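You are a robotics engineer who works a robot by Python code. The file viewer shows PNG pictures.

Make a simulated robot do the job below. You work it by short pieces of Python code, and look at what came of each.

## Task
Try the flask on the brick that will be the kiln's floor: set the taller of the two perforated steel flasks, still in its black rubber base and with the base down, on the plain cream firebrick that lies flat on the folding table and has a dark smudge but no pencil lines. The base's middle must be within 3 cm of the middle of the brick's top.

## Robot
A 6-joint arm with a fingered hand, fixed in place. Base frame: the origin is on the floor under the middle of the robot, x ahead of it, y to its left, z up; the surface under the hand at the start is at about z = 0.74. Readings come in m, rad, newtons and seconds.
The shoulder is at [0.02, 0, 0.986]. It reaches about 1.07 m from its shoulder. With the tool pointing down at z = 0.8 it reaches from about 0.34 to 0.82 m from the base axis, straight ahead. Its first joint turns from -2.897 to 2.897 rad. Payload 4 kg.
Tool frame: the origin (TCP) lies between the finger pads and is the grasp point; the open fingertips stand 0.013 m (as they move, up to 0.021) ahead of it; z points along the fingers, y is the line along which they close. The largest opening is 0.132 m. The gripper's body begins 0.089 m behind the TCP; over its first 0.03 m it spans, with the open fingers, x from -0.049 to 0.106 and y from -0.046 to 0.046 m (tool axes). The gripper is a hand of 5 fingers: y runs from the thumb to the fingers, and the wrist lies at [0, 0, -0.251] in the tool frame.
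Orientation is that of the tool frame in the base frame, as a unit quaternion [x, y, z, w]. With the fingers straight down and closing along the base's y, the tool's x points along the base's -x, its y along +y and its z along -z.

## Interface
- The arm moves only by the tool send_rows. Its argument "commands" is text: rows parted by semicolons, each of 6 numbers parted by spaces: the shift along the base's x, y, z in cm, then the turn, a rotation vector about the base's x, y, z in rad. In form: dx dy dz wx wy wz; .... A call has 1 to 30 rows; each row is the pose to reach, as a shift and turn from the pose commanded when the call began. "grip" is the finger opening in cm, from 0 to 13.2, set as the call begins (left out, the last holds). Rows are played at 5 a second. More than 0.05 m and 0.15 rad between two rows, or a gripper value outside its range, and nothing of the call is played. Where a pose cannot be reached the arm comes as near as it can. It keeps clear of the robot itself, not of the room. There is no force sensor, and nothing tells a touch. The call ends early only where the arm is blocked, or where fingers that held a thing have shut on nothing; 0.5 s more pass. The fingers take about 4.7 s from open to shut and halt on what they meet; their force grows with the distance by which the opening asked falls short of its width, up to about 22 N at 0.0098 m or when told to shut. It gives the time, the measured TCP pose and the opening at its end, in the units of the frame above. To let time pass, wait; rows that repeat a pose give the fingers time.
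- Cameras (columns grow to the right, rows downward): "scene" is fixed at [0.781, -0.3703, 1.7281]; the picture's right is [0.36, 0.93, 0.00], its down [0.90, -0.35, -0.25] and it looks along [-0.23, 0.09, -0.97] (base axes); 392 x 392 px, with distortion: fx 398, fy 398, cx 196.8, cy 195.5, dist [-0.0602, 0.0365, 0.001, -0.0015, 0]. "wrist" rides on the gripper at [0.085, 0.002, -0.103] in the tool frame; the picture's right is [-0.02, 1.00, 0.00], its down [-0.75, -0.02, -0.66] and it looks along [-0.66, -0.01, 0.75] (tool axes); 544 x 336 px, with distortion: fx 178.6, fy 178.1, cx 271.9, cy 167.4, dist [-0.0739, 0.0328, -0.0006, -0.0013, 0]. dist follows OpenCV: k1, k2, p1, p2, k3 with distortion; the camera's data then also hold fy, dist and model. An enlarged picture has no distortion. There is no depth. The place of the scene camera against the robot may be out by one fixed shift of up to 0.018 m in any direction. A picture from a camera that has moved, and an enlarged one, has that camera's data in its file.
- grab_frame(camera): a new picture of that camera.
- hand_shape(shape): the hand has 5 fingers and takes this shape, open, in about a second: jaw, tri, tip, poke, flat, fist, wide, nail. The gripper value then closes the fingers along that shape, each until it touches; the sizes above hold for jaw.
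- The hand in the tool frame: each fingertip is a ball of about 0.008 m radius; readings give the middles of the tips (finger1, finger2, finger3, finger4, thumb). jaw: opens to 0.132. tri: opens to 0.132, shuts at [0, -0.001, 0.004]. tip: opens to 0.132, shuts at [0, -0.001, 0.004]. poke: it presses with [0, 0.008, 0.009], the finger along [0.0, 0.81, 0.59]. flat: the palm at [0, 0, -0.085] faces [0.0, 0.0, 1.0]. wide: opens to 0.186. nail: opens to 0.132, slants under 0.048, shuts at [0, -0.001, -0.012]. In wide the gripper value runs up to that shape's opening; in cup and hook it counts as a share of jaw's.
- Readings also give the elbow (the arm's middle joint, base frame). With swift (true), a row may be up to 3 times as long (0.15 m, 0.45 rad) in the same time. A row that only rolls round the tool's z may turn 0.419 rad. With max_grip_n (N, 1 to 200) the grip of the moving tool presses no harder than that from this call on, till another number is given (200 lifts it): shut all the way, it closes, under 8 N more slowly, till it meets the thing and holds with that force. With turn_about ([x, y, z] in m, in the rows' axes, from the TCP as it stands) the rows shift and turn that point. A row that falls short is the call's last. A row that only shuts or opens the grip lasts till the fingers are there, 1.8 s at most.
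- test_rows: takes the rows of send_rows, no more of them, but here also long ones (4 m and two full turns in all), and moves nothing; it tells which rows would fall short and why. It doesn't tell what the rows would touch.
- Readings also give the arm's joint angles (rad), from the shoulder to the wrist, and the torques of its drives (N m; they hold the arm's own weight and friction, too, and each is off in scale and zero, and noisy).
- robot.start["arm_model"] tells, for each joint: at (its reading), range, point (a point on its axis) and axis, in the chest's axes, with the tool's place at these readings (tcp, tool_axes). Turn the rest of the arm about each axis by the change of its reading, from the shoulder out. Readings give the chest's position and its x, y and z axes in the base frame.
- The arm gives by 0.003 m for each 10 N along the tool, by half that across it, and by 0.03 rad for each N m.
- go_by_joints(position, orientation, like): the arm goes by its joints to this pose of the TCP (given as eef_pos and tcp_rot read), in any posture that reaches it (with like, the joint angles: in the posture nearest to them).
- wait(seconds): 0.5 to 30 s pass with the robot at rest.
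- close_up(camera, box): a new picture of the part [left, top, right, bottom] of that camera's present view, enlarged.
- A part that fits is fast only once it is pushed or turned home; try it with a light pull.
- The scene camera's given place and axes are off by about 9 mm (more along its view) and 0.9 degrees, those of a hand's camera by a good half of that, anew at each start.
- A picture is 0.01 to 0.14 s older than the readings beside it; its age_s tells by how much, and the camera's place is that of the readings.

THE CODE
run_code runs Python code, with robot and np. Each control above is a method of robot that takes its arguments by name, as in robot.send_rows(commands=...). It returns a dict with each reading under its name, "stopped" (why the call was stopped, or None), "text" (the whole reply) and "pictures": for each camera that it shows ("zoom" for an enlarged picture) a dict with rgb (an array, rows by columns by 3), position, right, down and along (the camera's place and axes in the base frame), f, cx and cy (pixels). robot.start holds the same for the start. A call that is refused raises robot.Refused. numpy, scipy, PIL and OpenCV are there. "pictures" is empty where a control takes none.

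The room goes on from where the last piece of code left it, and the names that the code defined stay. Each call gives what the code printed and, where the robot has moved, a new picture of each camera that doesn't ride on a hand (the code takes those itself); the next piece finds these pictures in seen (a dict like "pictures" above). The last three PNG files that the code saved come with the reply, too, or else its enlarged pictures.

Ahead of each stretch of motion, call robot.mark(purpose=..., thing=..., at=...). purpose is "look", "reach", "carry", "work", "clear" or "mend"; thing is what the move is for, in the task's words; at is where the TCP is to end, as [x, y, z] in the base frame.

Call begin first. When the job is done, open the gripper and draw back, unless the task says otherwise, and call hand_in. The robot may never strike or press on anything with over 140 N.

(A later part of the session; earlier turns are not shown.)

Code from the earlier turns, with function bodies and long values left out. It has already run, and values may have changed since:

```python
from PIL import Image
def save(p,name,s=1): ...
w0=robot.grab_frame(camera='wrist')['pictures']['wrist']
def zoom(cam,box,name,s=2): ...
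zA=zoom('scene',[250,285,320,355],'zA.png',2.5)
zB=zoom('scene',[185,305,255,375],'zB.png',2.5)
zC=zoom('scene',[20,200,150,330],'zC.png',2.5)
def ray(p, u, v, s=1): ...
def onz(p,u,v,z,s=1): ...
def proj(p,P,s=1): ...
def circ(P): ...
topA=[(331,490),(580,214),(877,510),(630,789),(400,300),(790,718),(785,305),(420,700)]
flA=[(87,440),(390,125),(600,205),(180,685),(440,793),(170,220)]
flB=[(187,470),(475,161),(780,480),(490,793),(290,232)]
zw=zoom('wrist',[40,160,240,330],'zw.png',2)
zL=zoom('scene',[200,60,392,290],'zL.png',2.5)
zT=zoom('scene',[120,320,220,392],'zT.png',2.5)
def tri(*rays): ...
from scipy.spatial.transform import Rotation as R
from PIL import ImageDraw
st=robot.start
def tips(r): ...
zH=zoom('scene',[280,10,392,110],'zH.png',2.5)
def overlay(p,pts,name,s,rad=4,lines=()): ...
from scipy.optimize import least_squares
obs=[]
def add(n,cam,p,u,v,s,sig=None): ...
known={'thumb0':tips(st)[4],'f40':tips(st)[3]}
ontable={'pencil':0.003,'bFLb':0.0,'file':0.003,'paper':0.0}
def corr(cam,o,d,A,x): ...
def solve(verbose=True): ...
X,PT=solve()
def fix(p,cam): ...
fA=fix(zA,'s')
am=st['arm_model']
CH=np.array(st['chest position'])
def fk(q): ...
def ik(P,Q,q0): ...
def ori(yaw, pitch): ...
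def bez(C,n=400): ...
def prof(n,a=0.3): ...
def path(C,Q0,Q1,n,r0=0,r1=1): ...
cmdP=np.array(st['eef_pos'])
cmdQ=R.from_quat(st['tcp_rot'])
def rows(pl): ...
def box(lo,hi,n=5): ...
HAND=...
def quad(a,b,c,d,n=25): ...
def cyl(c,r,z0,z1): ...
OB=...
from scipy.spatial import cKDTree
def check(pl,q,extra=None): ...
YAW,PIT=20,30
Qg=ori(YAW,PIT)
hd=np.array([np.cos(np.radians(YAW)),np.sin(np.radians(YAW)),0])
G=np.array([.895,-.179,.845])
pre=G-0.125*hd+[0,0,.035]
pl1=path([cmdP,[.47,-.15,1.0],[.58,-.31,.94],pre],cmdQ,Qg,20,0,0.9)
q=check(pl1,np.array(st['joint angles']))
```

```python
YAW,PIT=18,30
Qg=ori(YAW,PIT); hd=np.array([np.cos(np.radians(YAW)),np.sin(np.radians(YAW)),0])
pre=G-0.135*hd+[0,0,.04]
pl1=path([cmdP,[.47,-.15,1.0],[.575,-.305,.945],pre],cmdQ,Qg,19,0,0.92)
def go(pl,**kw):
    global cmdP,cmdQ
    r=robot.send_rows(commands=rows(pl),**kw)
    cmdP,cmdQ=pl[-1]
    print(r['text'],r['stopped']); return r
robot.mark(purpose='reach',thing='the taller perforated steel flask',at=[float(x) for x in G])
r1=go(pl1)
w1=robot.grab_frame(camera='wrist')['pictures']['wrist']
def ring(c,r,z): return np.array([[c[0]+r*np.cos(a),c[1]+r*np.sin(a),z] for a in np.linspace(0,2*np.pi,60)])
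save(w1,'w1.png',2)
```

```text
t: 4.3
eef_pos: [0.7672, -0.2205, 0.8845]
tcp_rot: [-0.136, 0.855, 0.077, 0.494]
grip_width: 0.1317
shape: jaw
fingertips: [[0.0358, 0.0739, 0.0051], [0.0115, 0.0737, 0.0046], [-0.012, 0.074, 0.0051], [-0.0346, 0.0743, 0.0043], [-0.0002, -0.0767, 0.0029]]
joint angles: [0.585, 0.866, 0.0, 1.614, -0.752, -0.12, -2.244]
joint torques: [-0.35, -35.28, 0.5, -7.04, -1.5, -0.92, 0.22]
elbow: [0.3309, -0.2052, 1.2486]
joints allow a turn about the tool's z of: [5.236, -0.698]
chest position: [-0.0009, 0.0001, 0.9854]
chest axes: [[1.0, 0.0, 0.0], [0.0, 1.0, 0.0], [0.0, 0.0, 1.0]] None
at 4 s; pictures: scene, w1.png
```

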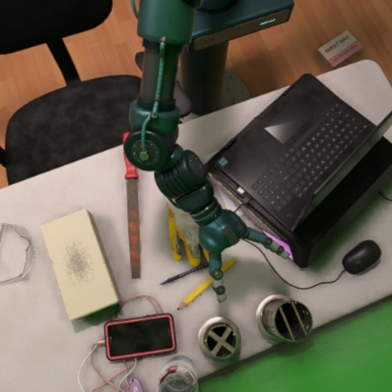

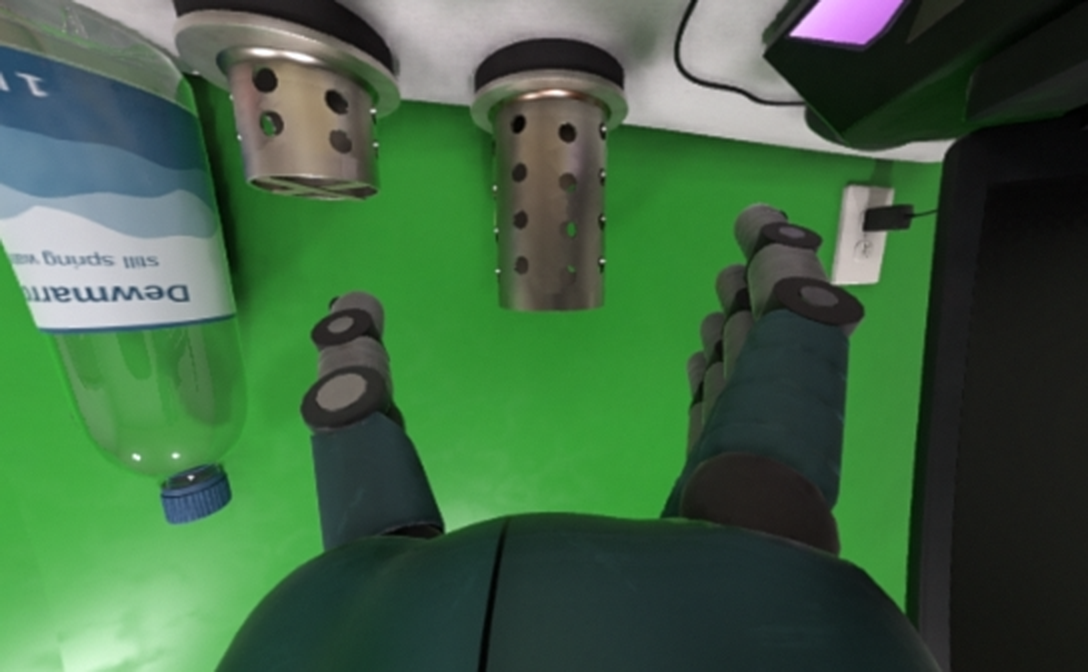

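```python
zw1=zoom('wrist',[200,5,350,170],'zw1.png',2)
zH1=zoom('scene',[195,215,305,315],'zH1.png',2.5)
overlay(fix(zH1,'s'),tips(r1),'zH1.png',2.5)
print(proj(fix(zH1,'s'),tips(r1),2.5))
overlay(fix(w1,'w'),tips(r1),'w1o.png',2,lines=[ring([.895,-.179],.04,.895),ring([.895,-.179],.0542,.76),ring([.8876,-.3254],.0496,.76)])
```

```text
zw1.png {'f': 344.6, 'cx': 264.9, 'cy': 327.6} (333, 544, 3)
zH1.png {'f': 1403.4, 'cx': 6.3, 'cy': -50.9} (392, 392, 3)
[[643.419  299.5459]
 [691.9345 325.8623]
 [744.9005 354.3957]
 [795.9393 379.2024]
 [235.2418 746.6831]]
at 4 s; pictures: zw1.png, zH1.png, w1o.png
```

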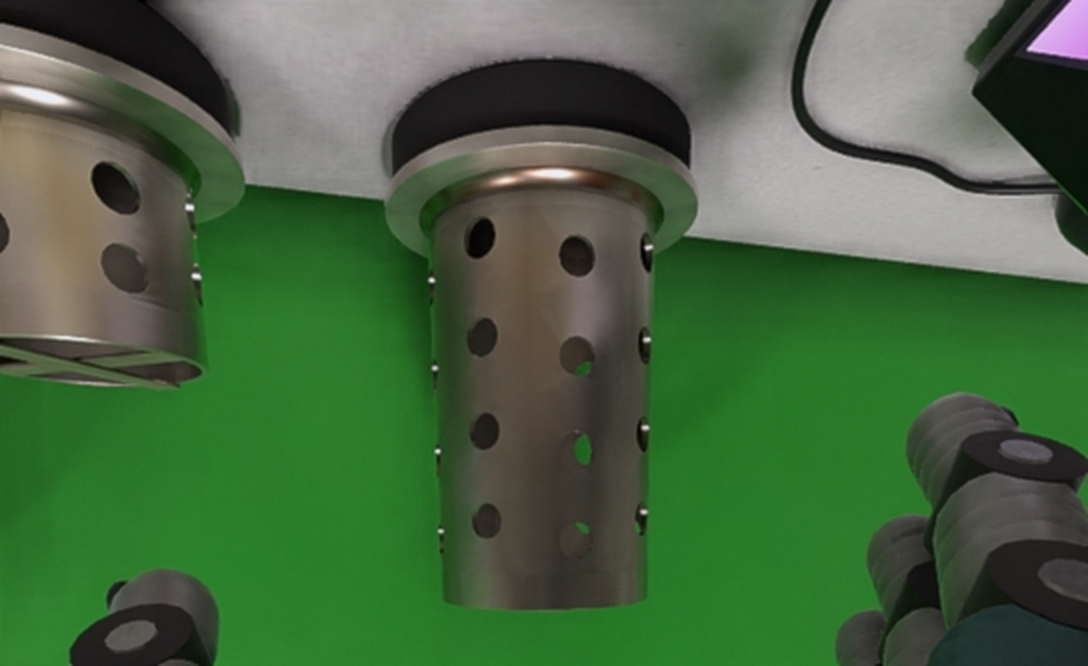

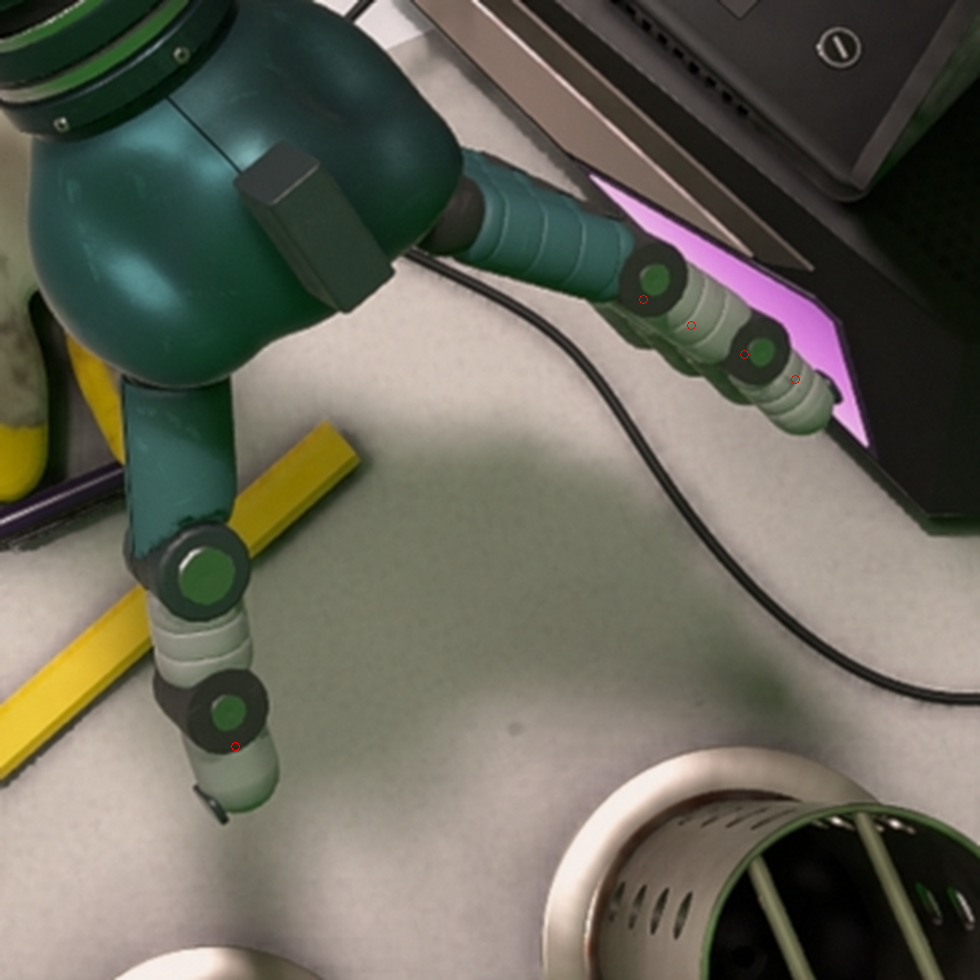

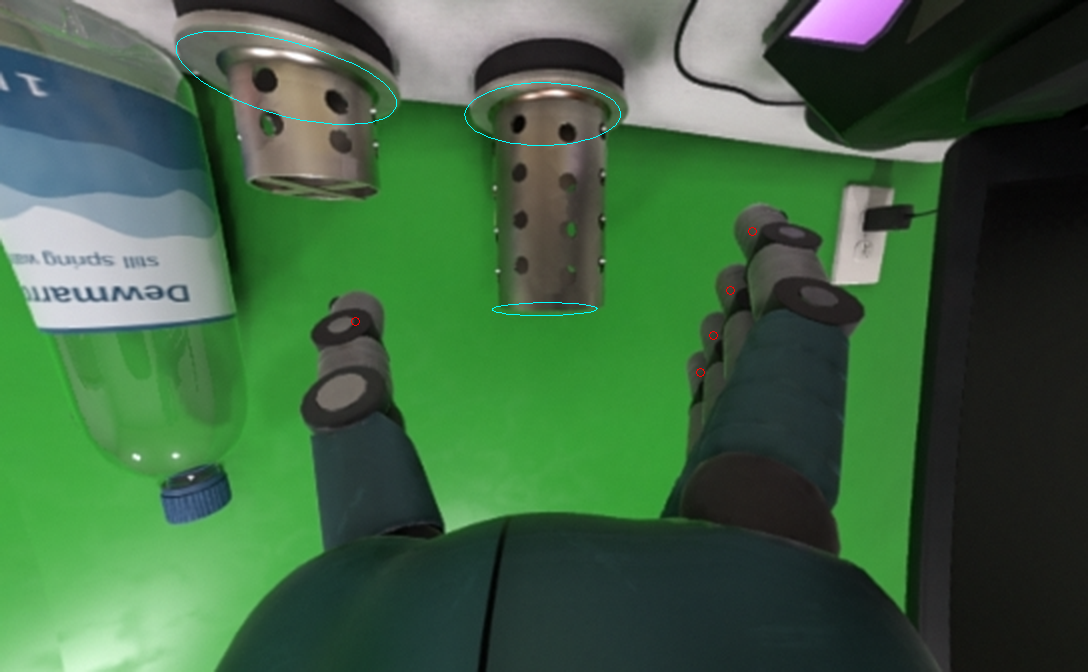

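```python
t1=tips(r1)
known.update({'thumb1':t1[4],'f41':t1[3],'f11':t1[0],'f21':t1[1],'f31':t1[2]})
add('thumb1','s',zH1,238,773,2.5,0.002); add('f41','s',zH1,800,403,2.5,0.002)
for n,(u,v) in {'thumb1':(356,319),'f11':(761,230),'f21':(737,287),'f31':(718,332),'f41':(704,369)}.items(): add(n,'w',w1,u,v,2,0.012)
add('Atop','s',zA,604,501,2.5); add('Atop','w',zw1,545,600,2)
add('Btop','s',zB,509,510,2.5); add('Btop','w',w1,316,186,2,0.006)
add('led','s',zH1,867,445,2.5); add('led','w',zw1,1027,52,2)
X,PT=solve()
fA=fix(zA,'s'); fw=fix(zw1,'w')
for z in (0.885,0.89,0.895): print('A top',z,circ([onz(fA,u,v,z,2.5) for u,v in topA]))
for z in (0.75,0.76): print('A flange',z,circ([onz(fA,u,v,z,2.5) for u,v in flA]))
bs=[(393,135),(420,92),(470,67),(540,58),(610,64),(660,88),(690,130)]
for z in (0.725,0.73,0.735,.74): print('base',z,circ([onz(fw,u,v,z,2) for u,v in bs]))
c=PT['Atop']
overlay(fw,[],'o.png',2,lines=[ring(c,.04,c[2]),ring(c,.0545,.757),ring(c,.05,X[12])])
fC=fix(zC,'s'); zb=(PT['bFL'][2]+PT['bFR'][2])/2
cb=[onz(fC,u,v,zb,2.5) for u,v in [(155,195),(505,62),(745,752),(377,906)]]
print(np.array(cb),np.mean(cb,0),[np.linalg.norm(cb[i]-cb[(i+1)%4]) for i in range(4)])
```

```text
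cost 7.875369583963634 scene [ 0.0132 -0.0147  0.02   -0.0002  0.0193  0.0088] wrist [-0.0001  0.0016 -0.0056 -0.0009 -0.0044 -0.0029] table 0.7384506615643155
Atop [ 0.889  -0.1776  0.8938] [0.0003, 0.0004]
Btop [ 0.881  -0.3233  0.8146] [0.0002, 0.0008]
bFL [ 0.7179 -0.5015  0.8023] [0.0, 0.0]
bFLb [ 0.7186 -0.5038  0.7384] [0.0, 0.0002]
bFR [ 0.7191 -0.6159  0.8009] [0.0, 0.0005]
cuff1 [ 0.4598 -0.283   0.7439] [0.0003, 0.0015]
cuff2 [ 0.482  -0.2321  0.7443] [0.0003, 0.0013]
file [ 0.6849 -0.4472  0.7407] [0.0001, 0.002]
hinge [ 0.7201 -0.0831  0.8186] [0.0004, 0.0017]
led [ 0.781  -0.0907  0.7553] [0.0001, 0.0001]
pad1 [ 0.4569 -0.0278  0.7936] [0.0004, 0.0008]
pad2 [ 0.5126 -0.0029  0.7992] [0.0002, 0.0005]
paper [ 0.4517 -0.1893  0.7393] [0.0002, 0.0008]
pencil [ 0.785  -0.3911  0.7414] [0.0, 0.0003]
pwr [ 0.6835 -0.0699  0.8147] [0.0001, 0.0003]
sticker [ 0.4993 -0.1593  0.791 ] [0.0002, 0.0007]
A top 0.885 (array([ 0.89 , -0.176]), np.float64(0.03976037320691077), np.float64(0.00040546679847631995))
A top 0.89 (array([ 0.8892, -0.177 ]), np.float64(0.03952007183477967), np.float64(0.00040301626241644184))
A top 0.895 (array([ 0.8885, -0.1781]), np.float64(0.03927977046265911), np.float64(0.0004005657263662851))
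A flange 0.75 (array([ 0.8909, -0.1757]), np.float64(0.054326163695762486), np.float64(0.00016513246599980658))
A flange 0.76 (array([ 0.8896, -0.1775]), np.float64(0.053761620033420617), np.float64(0.00016341645144500594))
base 0.725 (array([ 0.9178, -0.1678]), np.float64(0.055781583051275875), np.float64(0.0005433865601964308))
base 0.73 (array([ 0.9076, -0.1712]), np.float64(0.05375637726333019), np.float64(0.0005236583713163559))
base 0.735 (array([ 0.8974, -0.1746]), np.float64(0.05173117147536727), np.float64(0.0005039301824334083))
base 0.74 (array([ 0.8871, -0.178 ]), np.float64(0.049705965687397144), np.float64(0.0004842019935409961))
[[ 0.492  -0.6166  0.8016]
 [ 0.4914 -0.5031  0.8016]
 [ 0.7178 -0.5016  0.8016]
 [ 0.7192 -0.6157  0.8016]] [ 0.6051 -0.5592  0.8016] [np.float64(0.11351160034833123), np.float64(0.2264168518685866), np.float64(0.1140951262142265), np.float64(0.227252915921005)]
at 4 s; pictures: o.png
```

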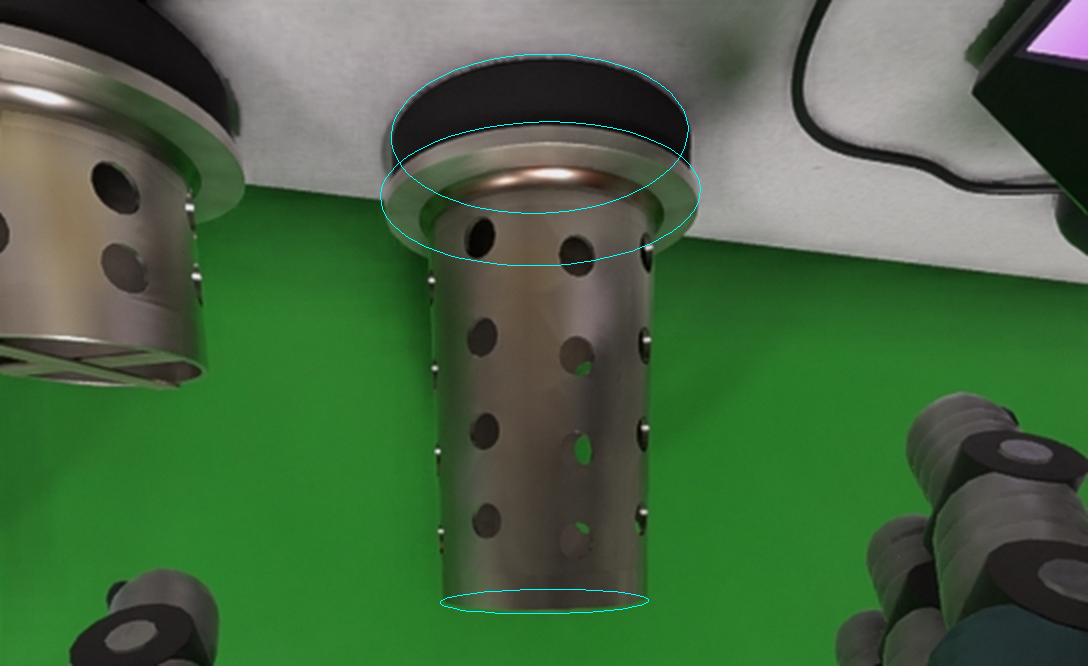

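```python
FA=np.array([.889,-.1775,0])
G=FA-0.006*hd+[0,0,.842]
pl2=path([cmdP,(cmdP+G)/2+[0,0,-.004],G],cmdQ,Qg,8)
r2=go(pl2)
w2=robot.grab_frame(camera='wrist')['pictures']['wrist']
overlay(fix(w2,'w'),tips(r2),'w2o.png',2,lines=[ring(FA,.0393,.893),ring(FA,.054,.757)])
zH2=zoom('scene',[235,255,345,365],'zH2.png',2.5)
```

```text
t: 6.4
eef_pos: [0.8838, -0.18, 0.842]
tcp_rot: [-0.137, 0.855, 0.078, 0.494]
grip_width: 0.1317
shape: jaw
fingertips: [[0.0358, 0.0739, 0.0051], [0.0115, 0.0737, 0.0046], [-0.012, 0.074, 0.0051], [-0.0346, 0.0743, 0.0043], [-0.0002, -0.0767, 0.0029]]
joint angles: [0.431, 1.075, 0.0, 1.229, -0.63, -0.054, -2.044]
joint torques: [-1.16, -38.59, 0.53, -8.8, -1.14, -1.14, 0.16]
elbow: [0.4002, -0.175, 1.1668]
joints allow a turn about the tool's z of: [5.061, -0.873]
chest position: [-0.0009, 0.0001, 0.9854]
chest axes: [[1.0, 0.0001, 0.0], [-0.0001, 1.0, 0.0], [0.0, 0.0, 1.0]] None
zH2.png {'f': 1385.8, 'cx': -133.4, 'cy': -207.7} (392, 392, 3)
at 6 s; pictures: scene, w2o.png, zH2.png
```

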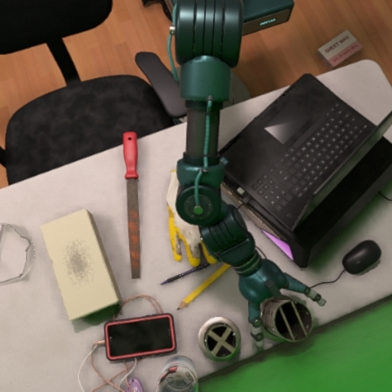

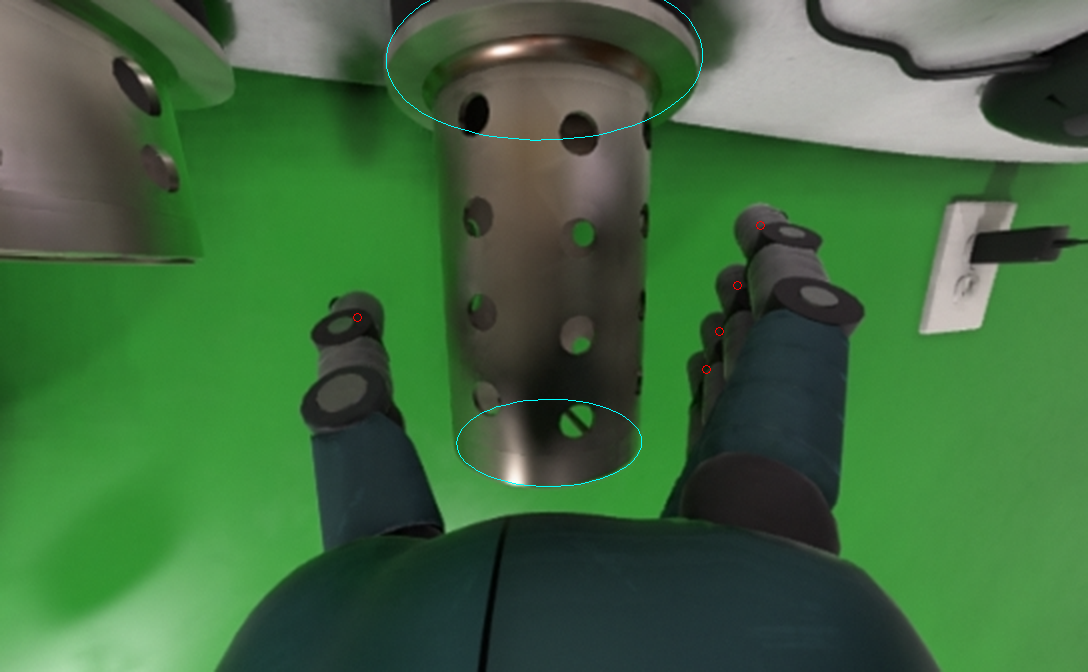

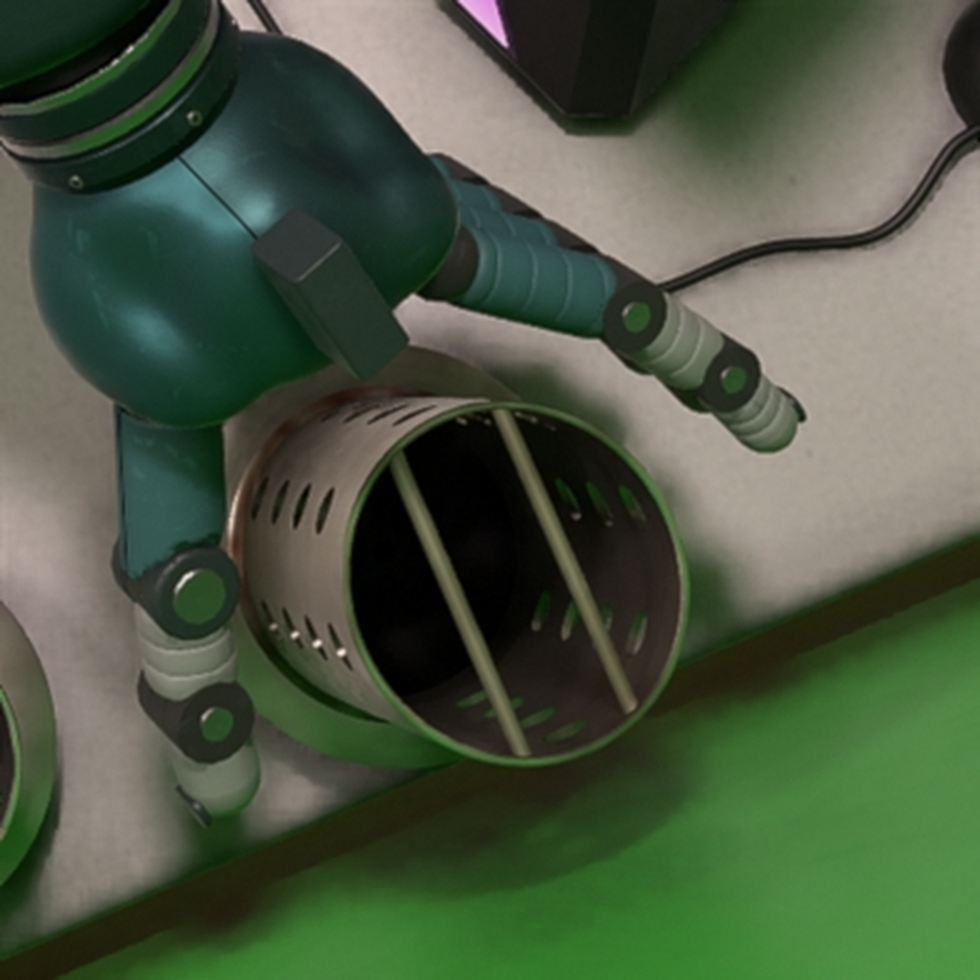

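```python
r3=go([(cmdP,cmdQ)],grip=0)
w3=robot.grab_frame(camera='wrist')
print(w3['text'])
w3=w3['pictures']['wrist']
overlay(fix(w3,'w'),tips(r3),'w3o.png',2,lines=[ring(FA,.0393,.893),ring(FA,.054,.757)])
zH3=zoom('scene',[235,255,345,365],'zH3.png',2.5)
print(tips(r3), np.linalg.norm((tips(r3)-FA)[:,:2],axis=1))
```

```text
t: 9.8
eef_pos: [0.884, -0.1794, 0.8413]
tcp_rot: [-0.137, 0.855, 0.078, 0.494]
grip_width: 0.07
shape: jaw
fingertips: [[0.0348, 0.039, 0.0052], [0.0123, 0.0423, 0.0048], [-0.0121, 0.0444, 0.0053], [-0.035, 0.0397, 0.0045], [-0.0001, -0.0467, 0.0028]]
joint angles: [0.431, 1.079, 0.0, 1.225, -0.632, -0.052, -2.046]
joint torques: [1.17, -39.59, 0.59, -9.17, -0.48, -1.19, 0.25]
elbow: [0.4001, -0.1758, 1.1652]
joints allow a turn about the tool's z of: [5.061, -0.873]
chest position: [-0.0009, 0.0001, 0.9854]
chest axes: [[1.0, 0.0, 0.0], [0.0, 1.0, 0.0], [0.0, 0.0, 1.0]] None
taken
zH3.png {'f': 1385.8, 'cx': -133.4, 'cy': -207.7} (392, 392, 3)
[[ 0.8596 -0.1464  0.8085]
 [ 0.8689 -0.1398  0.8282]
 [ 0.8803 -0.1339  0.849 ]
 [ 0.8919 -0.135   0.8693]
 [ 0.9009 -0.223   0.8401]] [0.0428 0.0427 0.0445 0.0426 0.047 ]
at 10 s; pictures: scene, w3o.png, zH3.png
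```

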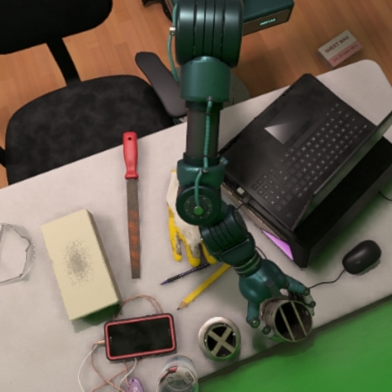

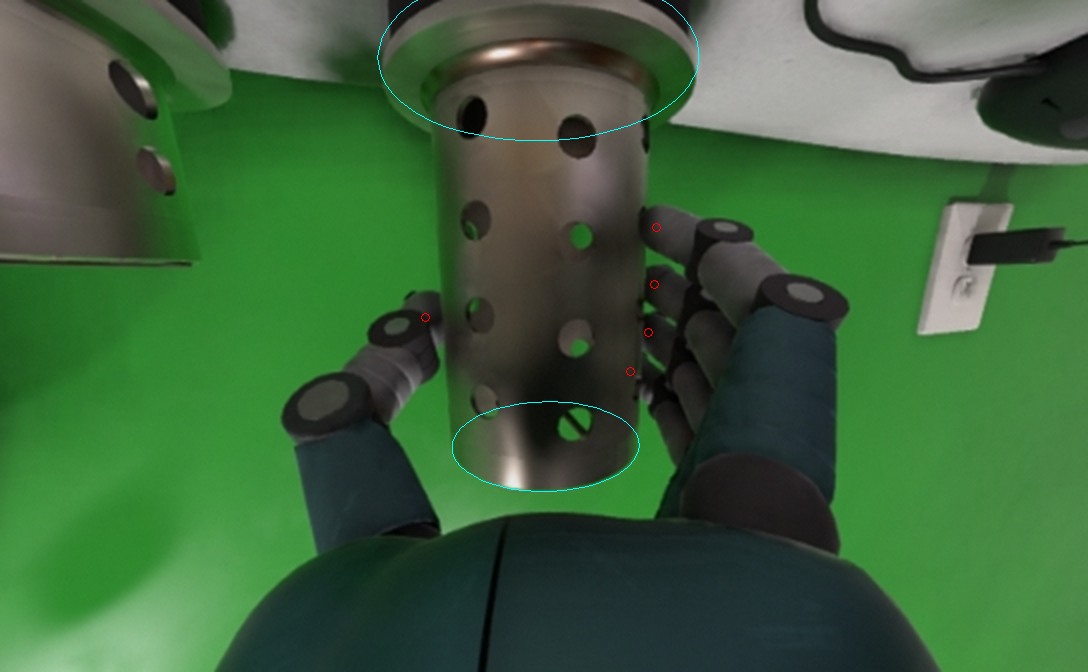

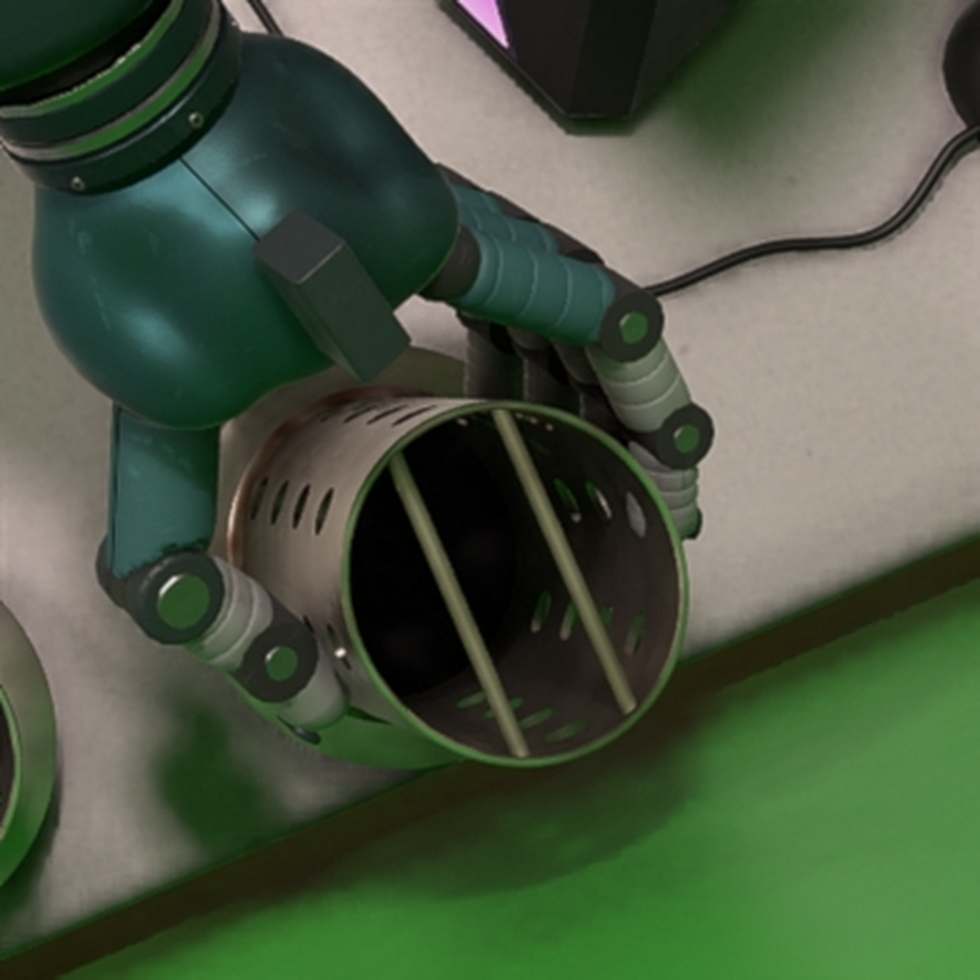

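```python
BC=np.array([.605,-.559,0]); ZB=0.802
robot.mark(purpose='carry',thing='the taller flask in its rubber base',at=[0.60,-0.557,0.905])
pl3=path([cmdP,cmdP+[0,0,.03],cmdP-0.012*hd+[0,0,.05]],cmdQ,Qg,6)
r4=go(pl3)
w4=robot.grab_frame(camera='wrist')['pictures']['wrist']
def held(r,pts):
    loc=R.from_quat(r3['tcp_rot']).inv().apply(pts-np.array(r3['eef_pos']))
    return np.array(r['eef_pos'])+R.from_quat(r['tcp_rot']).apply(loc)
RINGS=[ring(FA,.0393,.893),ring(FA,.054,.757),ring(FA,.05,.7385)]
overlay(fix(w4,'w'),tips(r4),'w4o.png',2,lines=[held(r4,x) for x in RINGS])
zH4=zoom('scene',[235,255,345,365],'zH4.png',2.5)
overlay(fix(zH4,'s'),tips(r4),'zH4.png',2.5,lines=[held(r4,x) for x in RINGS[:2]])
```

```text
t: 11.4
eef_pos: [0.8728, -0.1832, 0.8913]
tcp_rot: [-0.137, 0.855, 0.079, 0.494]
grip_width: 0.0699
shape: jaw
fingertips: [[0.0348, 0.039, 0.0052], [0.0123, 0.0423, 0.0048], [-0.0121, 0.0444, 0.0053], [-0.035, 0.0397, 0.0045], [-0.0001, -0.0467, 0.0028]]
joint angles: [0.443, 0.986, 0.0, 1.272, -0.637, -0.012, -2.025]
joint torques: [0.0, -44.45, 0.41, -12.6, -2.16, -2.41, 0.17]
elbow: [0.3831, -0.1719, 1.2033]
joints allow a turn about the tool's z of: [4.887, -0.873]
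chest position: [-0.0008, 0.0001, 0.9854]
chest axes: [[1.0, 0.0, -0.0001], [0.0, 1.0, 0.0], [0.0001, 0.0, 1.0]] None
zH4.png {'f': 1385.8, 'cx': -133.4, 'cy': -207.7} (392, 392, 3)
at 11 s; pictures: scene, w4o.png, zH4.png
```

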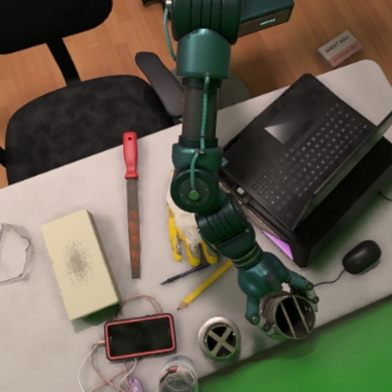

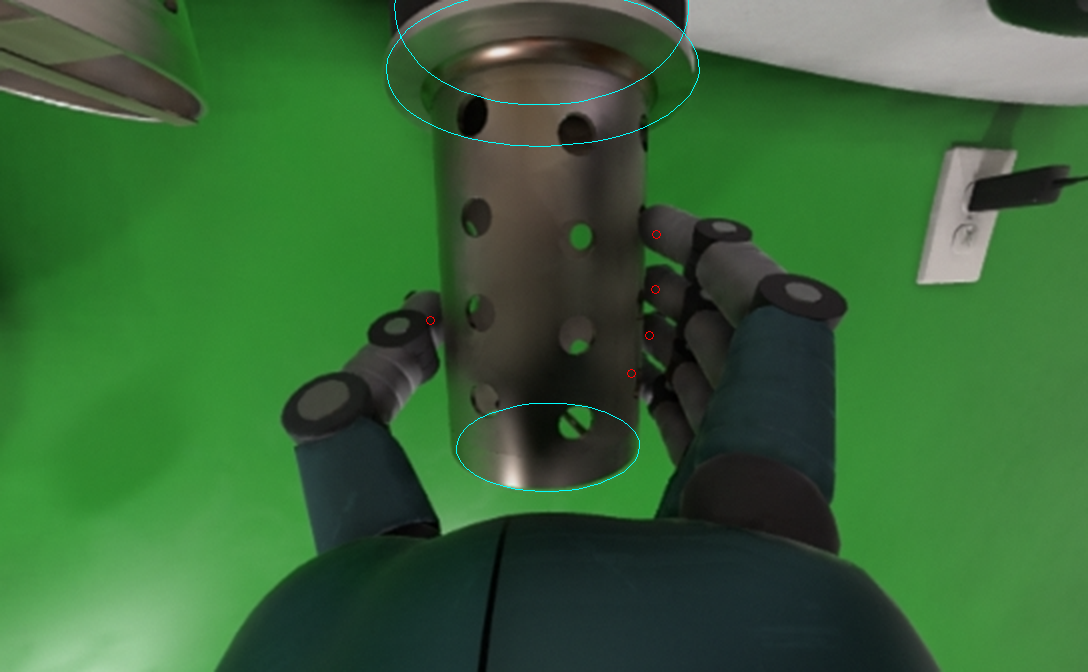

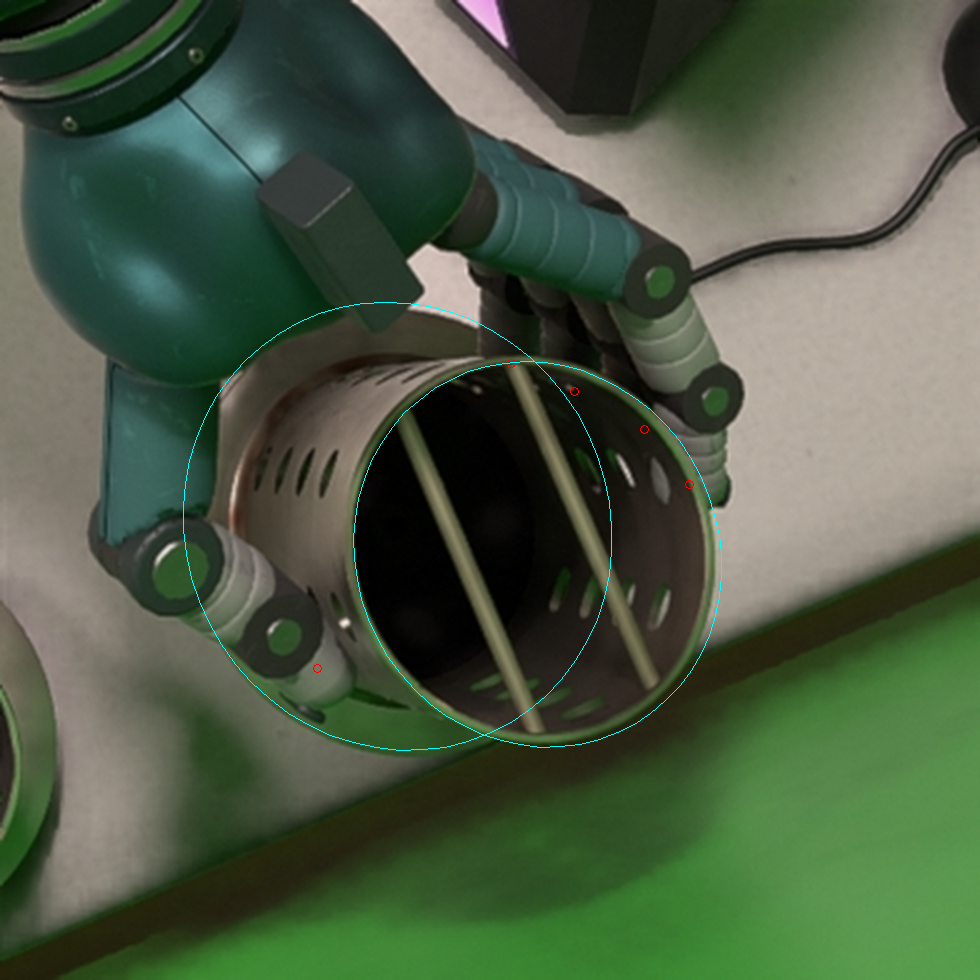

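```python
YP=-15
Qp=ori(YP,PIT); hp=np.array([np.cos(np.radians(YP)),np.sin(np.radians(YP)),0])
PL=BC-0.006*hp+[0,0,.842+.0635]
hov=PL+[0,0,.022]
pl4=path([cmdP,[.80,-.23,.96],[.63,-.52,.985],hov],cmdQ,Qp,20,0.05,0.95)
OB.pop('flaskA',None); OB['flaskB']=cyl([.881,-.323],.036,.74,.817)
OB['brick']=quad(*[list(c[:2])+[.802] for c in cb])
FL=R.from_quat(r3['tcp_rot']).inv().apply(cyl(FA,.055,.7385,.893)-np.array(r3['eef_pos']))
q=check(pl4,np.array(r4['joint angles']),FL)
t=robot.test_rows(commands=rows(pl4))['text']; print(t)
```

```text
[ 0.8692 -0.1849  0.8945] step 0.004 0.000 [ 0.45  0.98  0.    1.28 -0.64 -0.01 -2.02] {'screen': 0.061, 'kbd': 0.061, 'flaskB': 0.03, 'bottle': 0.123, 'brick': 0.227} zmin 0.792
[ 0.8614 -0.191   0.901 ] step 0.012 0.000 [ 0.46  0.96  0.    1.3  -0.65 -0.01 -2.03] {'screen': 0.064, 'kbd': 0.062, 'flaskB': 0.032, 'bottle': 0.119, 'brick': 0.224} zmin 0.798
[ 0.8493 -0.2022  0.9099] step 0.019 0.008 [ 0.48  0.94  0.    1.33 -0.66 -0.01 -2.04] {'screen': 0.071, 'kbd': 0.068, 'flaskB': 0.035, 'bottle': 0.113, 'brick': 0.219} zmin 0.807
[ 0.8339 -0.2187  0.9194] step 0.024 0.021 [ 0.51  0.9  -0.    1.38 -0.67 -0.02 -2.06] {'screen': 0.08, 'kbd': 0.081, 'flaskB': 0.024, 'bottle': 0.101, 'brick': 0.212} zmin 0.817
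[ 0.8165 -0.2393  0.9284] step 0.028 0.030 [ 0.54  0.87 -0.    1.42 -0.67 -0.02 -2.07] {'screen': 0.093, 'kbd': 0.098, 'flaskB': 0.016, 'bottle': 0.085, 'brick': 0.2} zmin 0.826
[ 0.7984 -0.2625  0.9363] step 0.030 0.038 [ 0.58  0.84 -0.    1.47 -0.67 -0.03 -2.07] {'screen': 0.109, 'kbd': 0.115, 'flaskB': 0.018, 'bottle': 0.069, 'brick': 0.185} zmin 0.833
[ 0.7804 -0.2867  0.9428] step 0.031 0.044 [ 0.62  0.81  0.    1.51 -0.66 -0.05 -2.08] {'screen': 0.127, 'kbd': 0.133, 'flaskB': 0.026, 'bottle': 0.059, 'brick': 0.166} zmin 0.840
[ 0.7627 -0.3114  0.9481] step 0.031 0.047 [ 0.65  0.79  0.    1.54 -0.66 -0.06 -2.08] {'screen': 0.147, 'kbd': 0.151, 'flaskB': 0.037, 'bottle': 0.061, 'brick': 0.147} zmin 0.845
[ 0.7453 -0.3365  0.9524] step 0.031 0.050 [ 0.69  0.77 -0.    1.57 -0.64 -0.07 -2.07] {'screen': 0.169, 'kbd': 0.169, 'flaskB': 0.052, 'bottle': 0.075, 'brick': 0.124} zmin 0.849
[ 0.7281 -0.3619  0.9556] step 0.031 0.051 [ 0.72  0.75  0.    1.59 -0.63 -0.09 -2.07] {'screen': 0.191, 'kbd': 0.187, 'flaskB': 0.072, 'bottle': 0.095, 'brick': 0.1} zmin 0.853
[ 0.7111 -0.3875  0.9579] step 0.031 0.051 [ 0.76  0.74 -0.    1.61 -0.62 -0.1  -2.06] {'screen': 0.216, 'kbd': 0.201, 'flaskB': 0.094, 'bottle': 0.103, 'brick': 0.08} zmin 0.855
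[ 0.6941 -0.4132  0.9592] step 0.031 0.050 [ 0.79  0.73 -0.    1.62 -0.61 -0.11 -2.06] {'screen': 0.241, 'kbd': 0.213, 'flaskB': 0.119, 'bottle': 0.115, 'brick': 0.064} zmin 0.856
[ 0.6773 -0.4391  0.9594] step 0.031 0.047 [ 0.83  0.73 -0.    1.63 -0.6  -0.11 -2.05] {'screen': 0.267, 'kbd': 0.224, 'flaskB': 0.145, 'bottle': 0.131, 'brick': 0.055} zmin 0.857
[ 0.6606 -0.465   0.9583] step 0.031 0.043 [ 0.87  0.73 -0.    1.63 -0.6  -0.12 -2.05] {'screen': 0.294, 'kbd': 0.237, 'flaskB': 0.172, 'bottle': 0.149, 'brick': 0.053} zmin 0.855
[ 0.6442 -0.4905  0.9557] step 0.030 0.038 [ 0.9   0.74  0.    1.62 -0.6  -0.12 -2.05] {'screen': 0.321, 'kbd': 0.252, 'flaskB': 0.199, 'bottle': 0.166, 'brick': 0.051} zmin 0.853
[ 0.629  -0.514   0.9511] step 0.028 0.030 [ 0.94  0.75 -0.    1.61 -0.6  -0.11 -2.05] {'screen': 0.346, 'kbd': 0.266, 'flaskB': 0.224, 'bottle': 0.178, 'brick': 0.046} zmin 0.848
[ 0.6161 -0.5337  0.9448] step 0.024 0.021 [ 0.97  0.77  0.    1.6  -0.61 -0.11 -2.06] {'screen': 0.368, 'kbd': 0.278, 'flaskB': 0.246, 'bottle': 0.191, 'brick': 0.04} zmin 0.842
[ 0.6065 -0.5477  0.9372] step 0.019 0.007 [ 1.    0.78  0.    1.58 -0.62 -0.11 -2.07] {'screen': 0.384, 'kbd': 0.286, 'flaskB': 0.261, 'bottle': 0.202, 'brick': 0.032} zmin 0.834
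[ 0.6009 -0.5553  0.9304] step 0.012 0.000 [ 1.01  0.8   0.    1.57 -0.64 -0.11 -2.09] {'screen': 0.393, 'kbd': 0.288, 'flaskB': 0.27, 'bottle': 0.21, 'brick': 0.025} zmin 0.827
[ 0.5992 -0.5574  0.9275] step 0.004 0.000 [ 1.02  0.81 -0.    1.57 -0.64 -0.11 -2.09] {'screen': 0.396, 'kbd': 0.288, 'flaskB': 0.272, 'bottle': 0.212, 'brick': 0.023} zmin 0.825
every row is in reach
fingertips at the last pose, as now bent (base frame): [[0.597, -0.516, 0.894], [0.609, -0.516, 0.914], [0.621, -0.518, 0.935], [0.631, -0.525, 0.955], [0.59, -0.604, 0.926]]
at 11 s; pictures: scene
```

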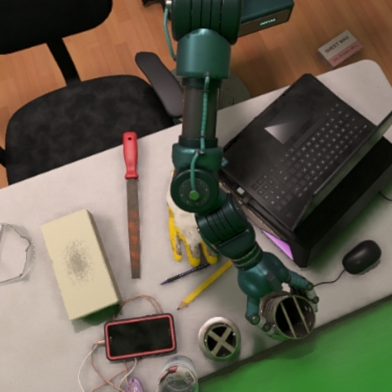

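```python
pl4=path([cmdP,[.785,-.21,.98],[.625,-.52,.98],hov],cmdQ,Qp,20,0.05,0.95)
m={k:min(cKDTree(v).query(P+Q.apply(np.r_[HAND,FL]))[0].min() for P,Q in pl4) for k,v in OB.items()}
print(m)
assert min(m.values())>0.02
r5=go(pl4)
w5=robot.grab_frame(camera='wrist')['pictures']['wrist']
BR=[np.linspace(cb[i],cb[(i+1)%4],20) for i in range(4)]
overlay(fix(w5,'w'),tips(r5),'w5o.png',2,lines=[held(r5,x) for x in RINGS]+[BR[2],BR[1][10:],BR[3][:10]])
zH5=zoom('scene',[10,195,150,335],'zH5.png',2.5)
overlay(fix(zH5,'s'),tips(r5),'zH5.png',2.5,lines=[held(r5,x) for x in RINGS[:2]]+BR)
```

```text
{'screen': np.float64(0.06058222364015709), 'kbd': np.float64(0.06023245672842121), 'flaskB': np.float64(0.028877245924290234), 'bottle': np.float64(0.0722571966392646), 'brick': np.float64(0.022661357621685127)}
t: 15.9
eef_pos: [0.5995, -0.5577, 0.926]
tcp_rot: [0.114, 0.858, -0.066, 0.496]
grip_width: 0.0699
shape: jaw
fingertips: [[0.0354, 0.0386, 0.0052], [0.0123, 0.0423, 0.0048], [-0.0121, 0.0444, 0.0053], [-0.035, 0.0397, 0.0045], [-0.0001, -0.0467, 0.0028]]
joint angles: [1.018, 0.808, 0.0, 1.574, -0.641, -0.119, -2.093]
joint torques: [-0.87, -40.79, 0.79, -10.99, -2.25, -2.36, 0.22]
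elbow: [0.2056, -0.2998, 1.2712]
joints allow a turn about the tool's z of: [5.061, -0.873]
chest position: [-0.0008, 0.0, 0.9854]
chest axes: [[1.0, 0.0, -0.0001], [0.0, 1.0, 0.0001], [0.0001, -0.0001, 1.0]] None
zH5.png {'f': 1094.8, 'cx': 520.7, 'cy': 2.2} (392, 392, 3)
at 16 s; pictures: scene, w5o.png, zH5.png
```

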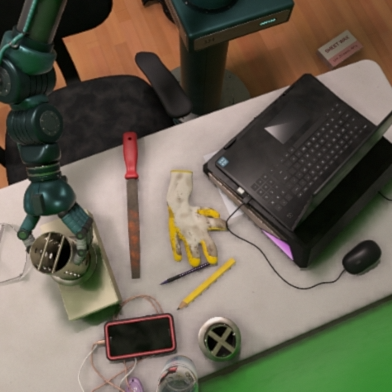

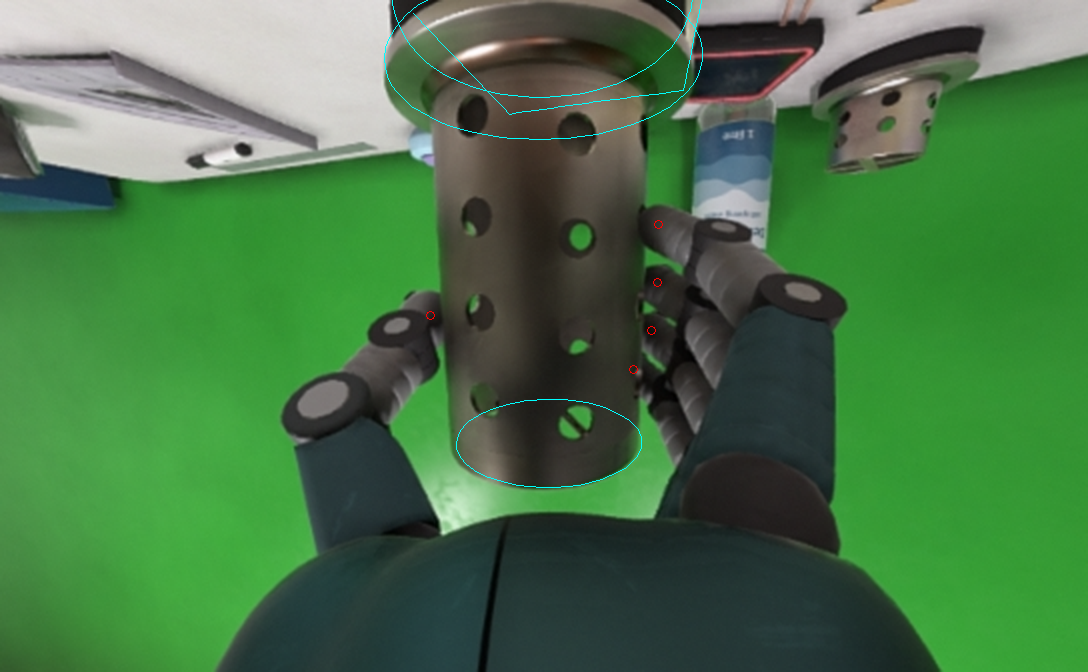

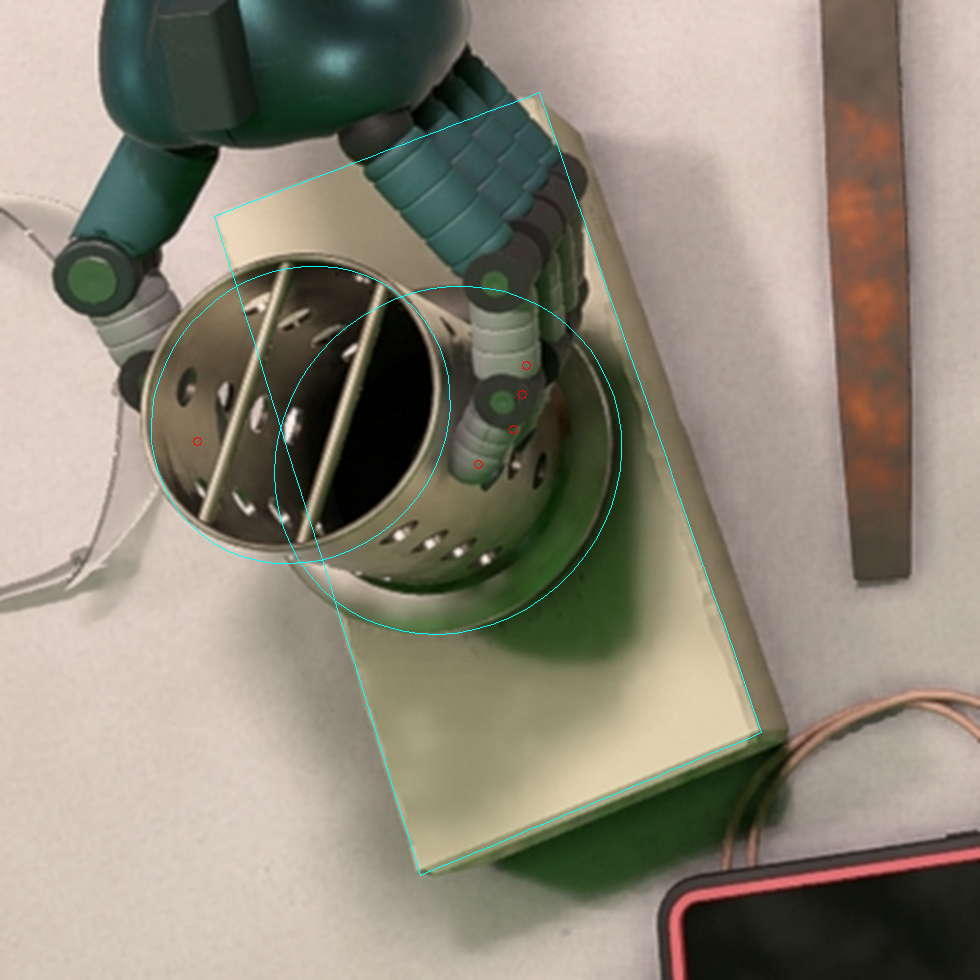

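```python
PL2=PL+[.0015,.002,-.001]
pl5=path([cmdP,PL2+[0,0,.012],PL2],cmdQ,Qp,6)
r6=go(pl5)
w6=robot.grab_frame(camera='wrist')['pictures']['wrist']
overlay(fix(w6,'w'),tips(r6),'w6o.png',2,lines=[held(r6,x) for x in RINGS])
zH6=zoom('scene',[10,195,150,335],'zH6.png',2.5)
overlay(fix(zH6,'s'),[],'zH6.png',2.5,lines=[ring(BC,.054,.757+.0635),ring(BC,.0393,.893+.0635)]+BR)
```

```text
t: 17.5
eef_pos: [0.6011, -0.5564, 0.9068]
tcp_rot: [0.114, 0.858, -0.066, 0.497]
grip_width: 0.0699
shape: jaw
fingertips: [[0.0354, 0.0386, 0.0052], [0.0123, 0.0423, 0.0048], [-0.0121, 0.0444, 0.0053], [-0.035, 0.0397, 0.0045], [-0.0001, -0.0467, 0.0028]]
joint angles: [1.012, 0.836, 0.0, 1.585, -0.641, -0.152, -2.114]
joint torques: [0.62, -34.72, 0.69, -6.74, -1.15, -0.87, 0.16]
elbow: [0.2141, -0.3104, 1.2622]
joints allow a turn about the tool's z of: [5.061, -0.873]
chest position: [-0.0009, 0.0001, 0.9854]
chest axes: [[1.0, 0.0, 0.0], [0.0, 1.0, 0.0], [0.0, 0.0, 1.0]] None
zH6.png {'f': 1094.8, 'cx': 520.7, 'cy': 2.2} (392, 392, 3)
at 18 s; pictures: scene, w6o.png, zH6.png
```

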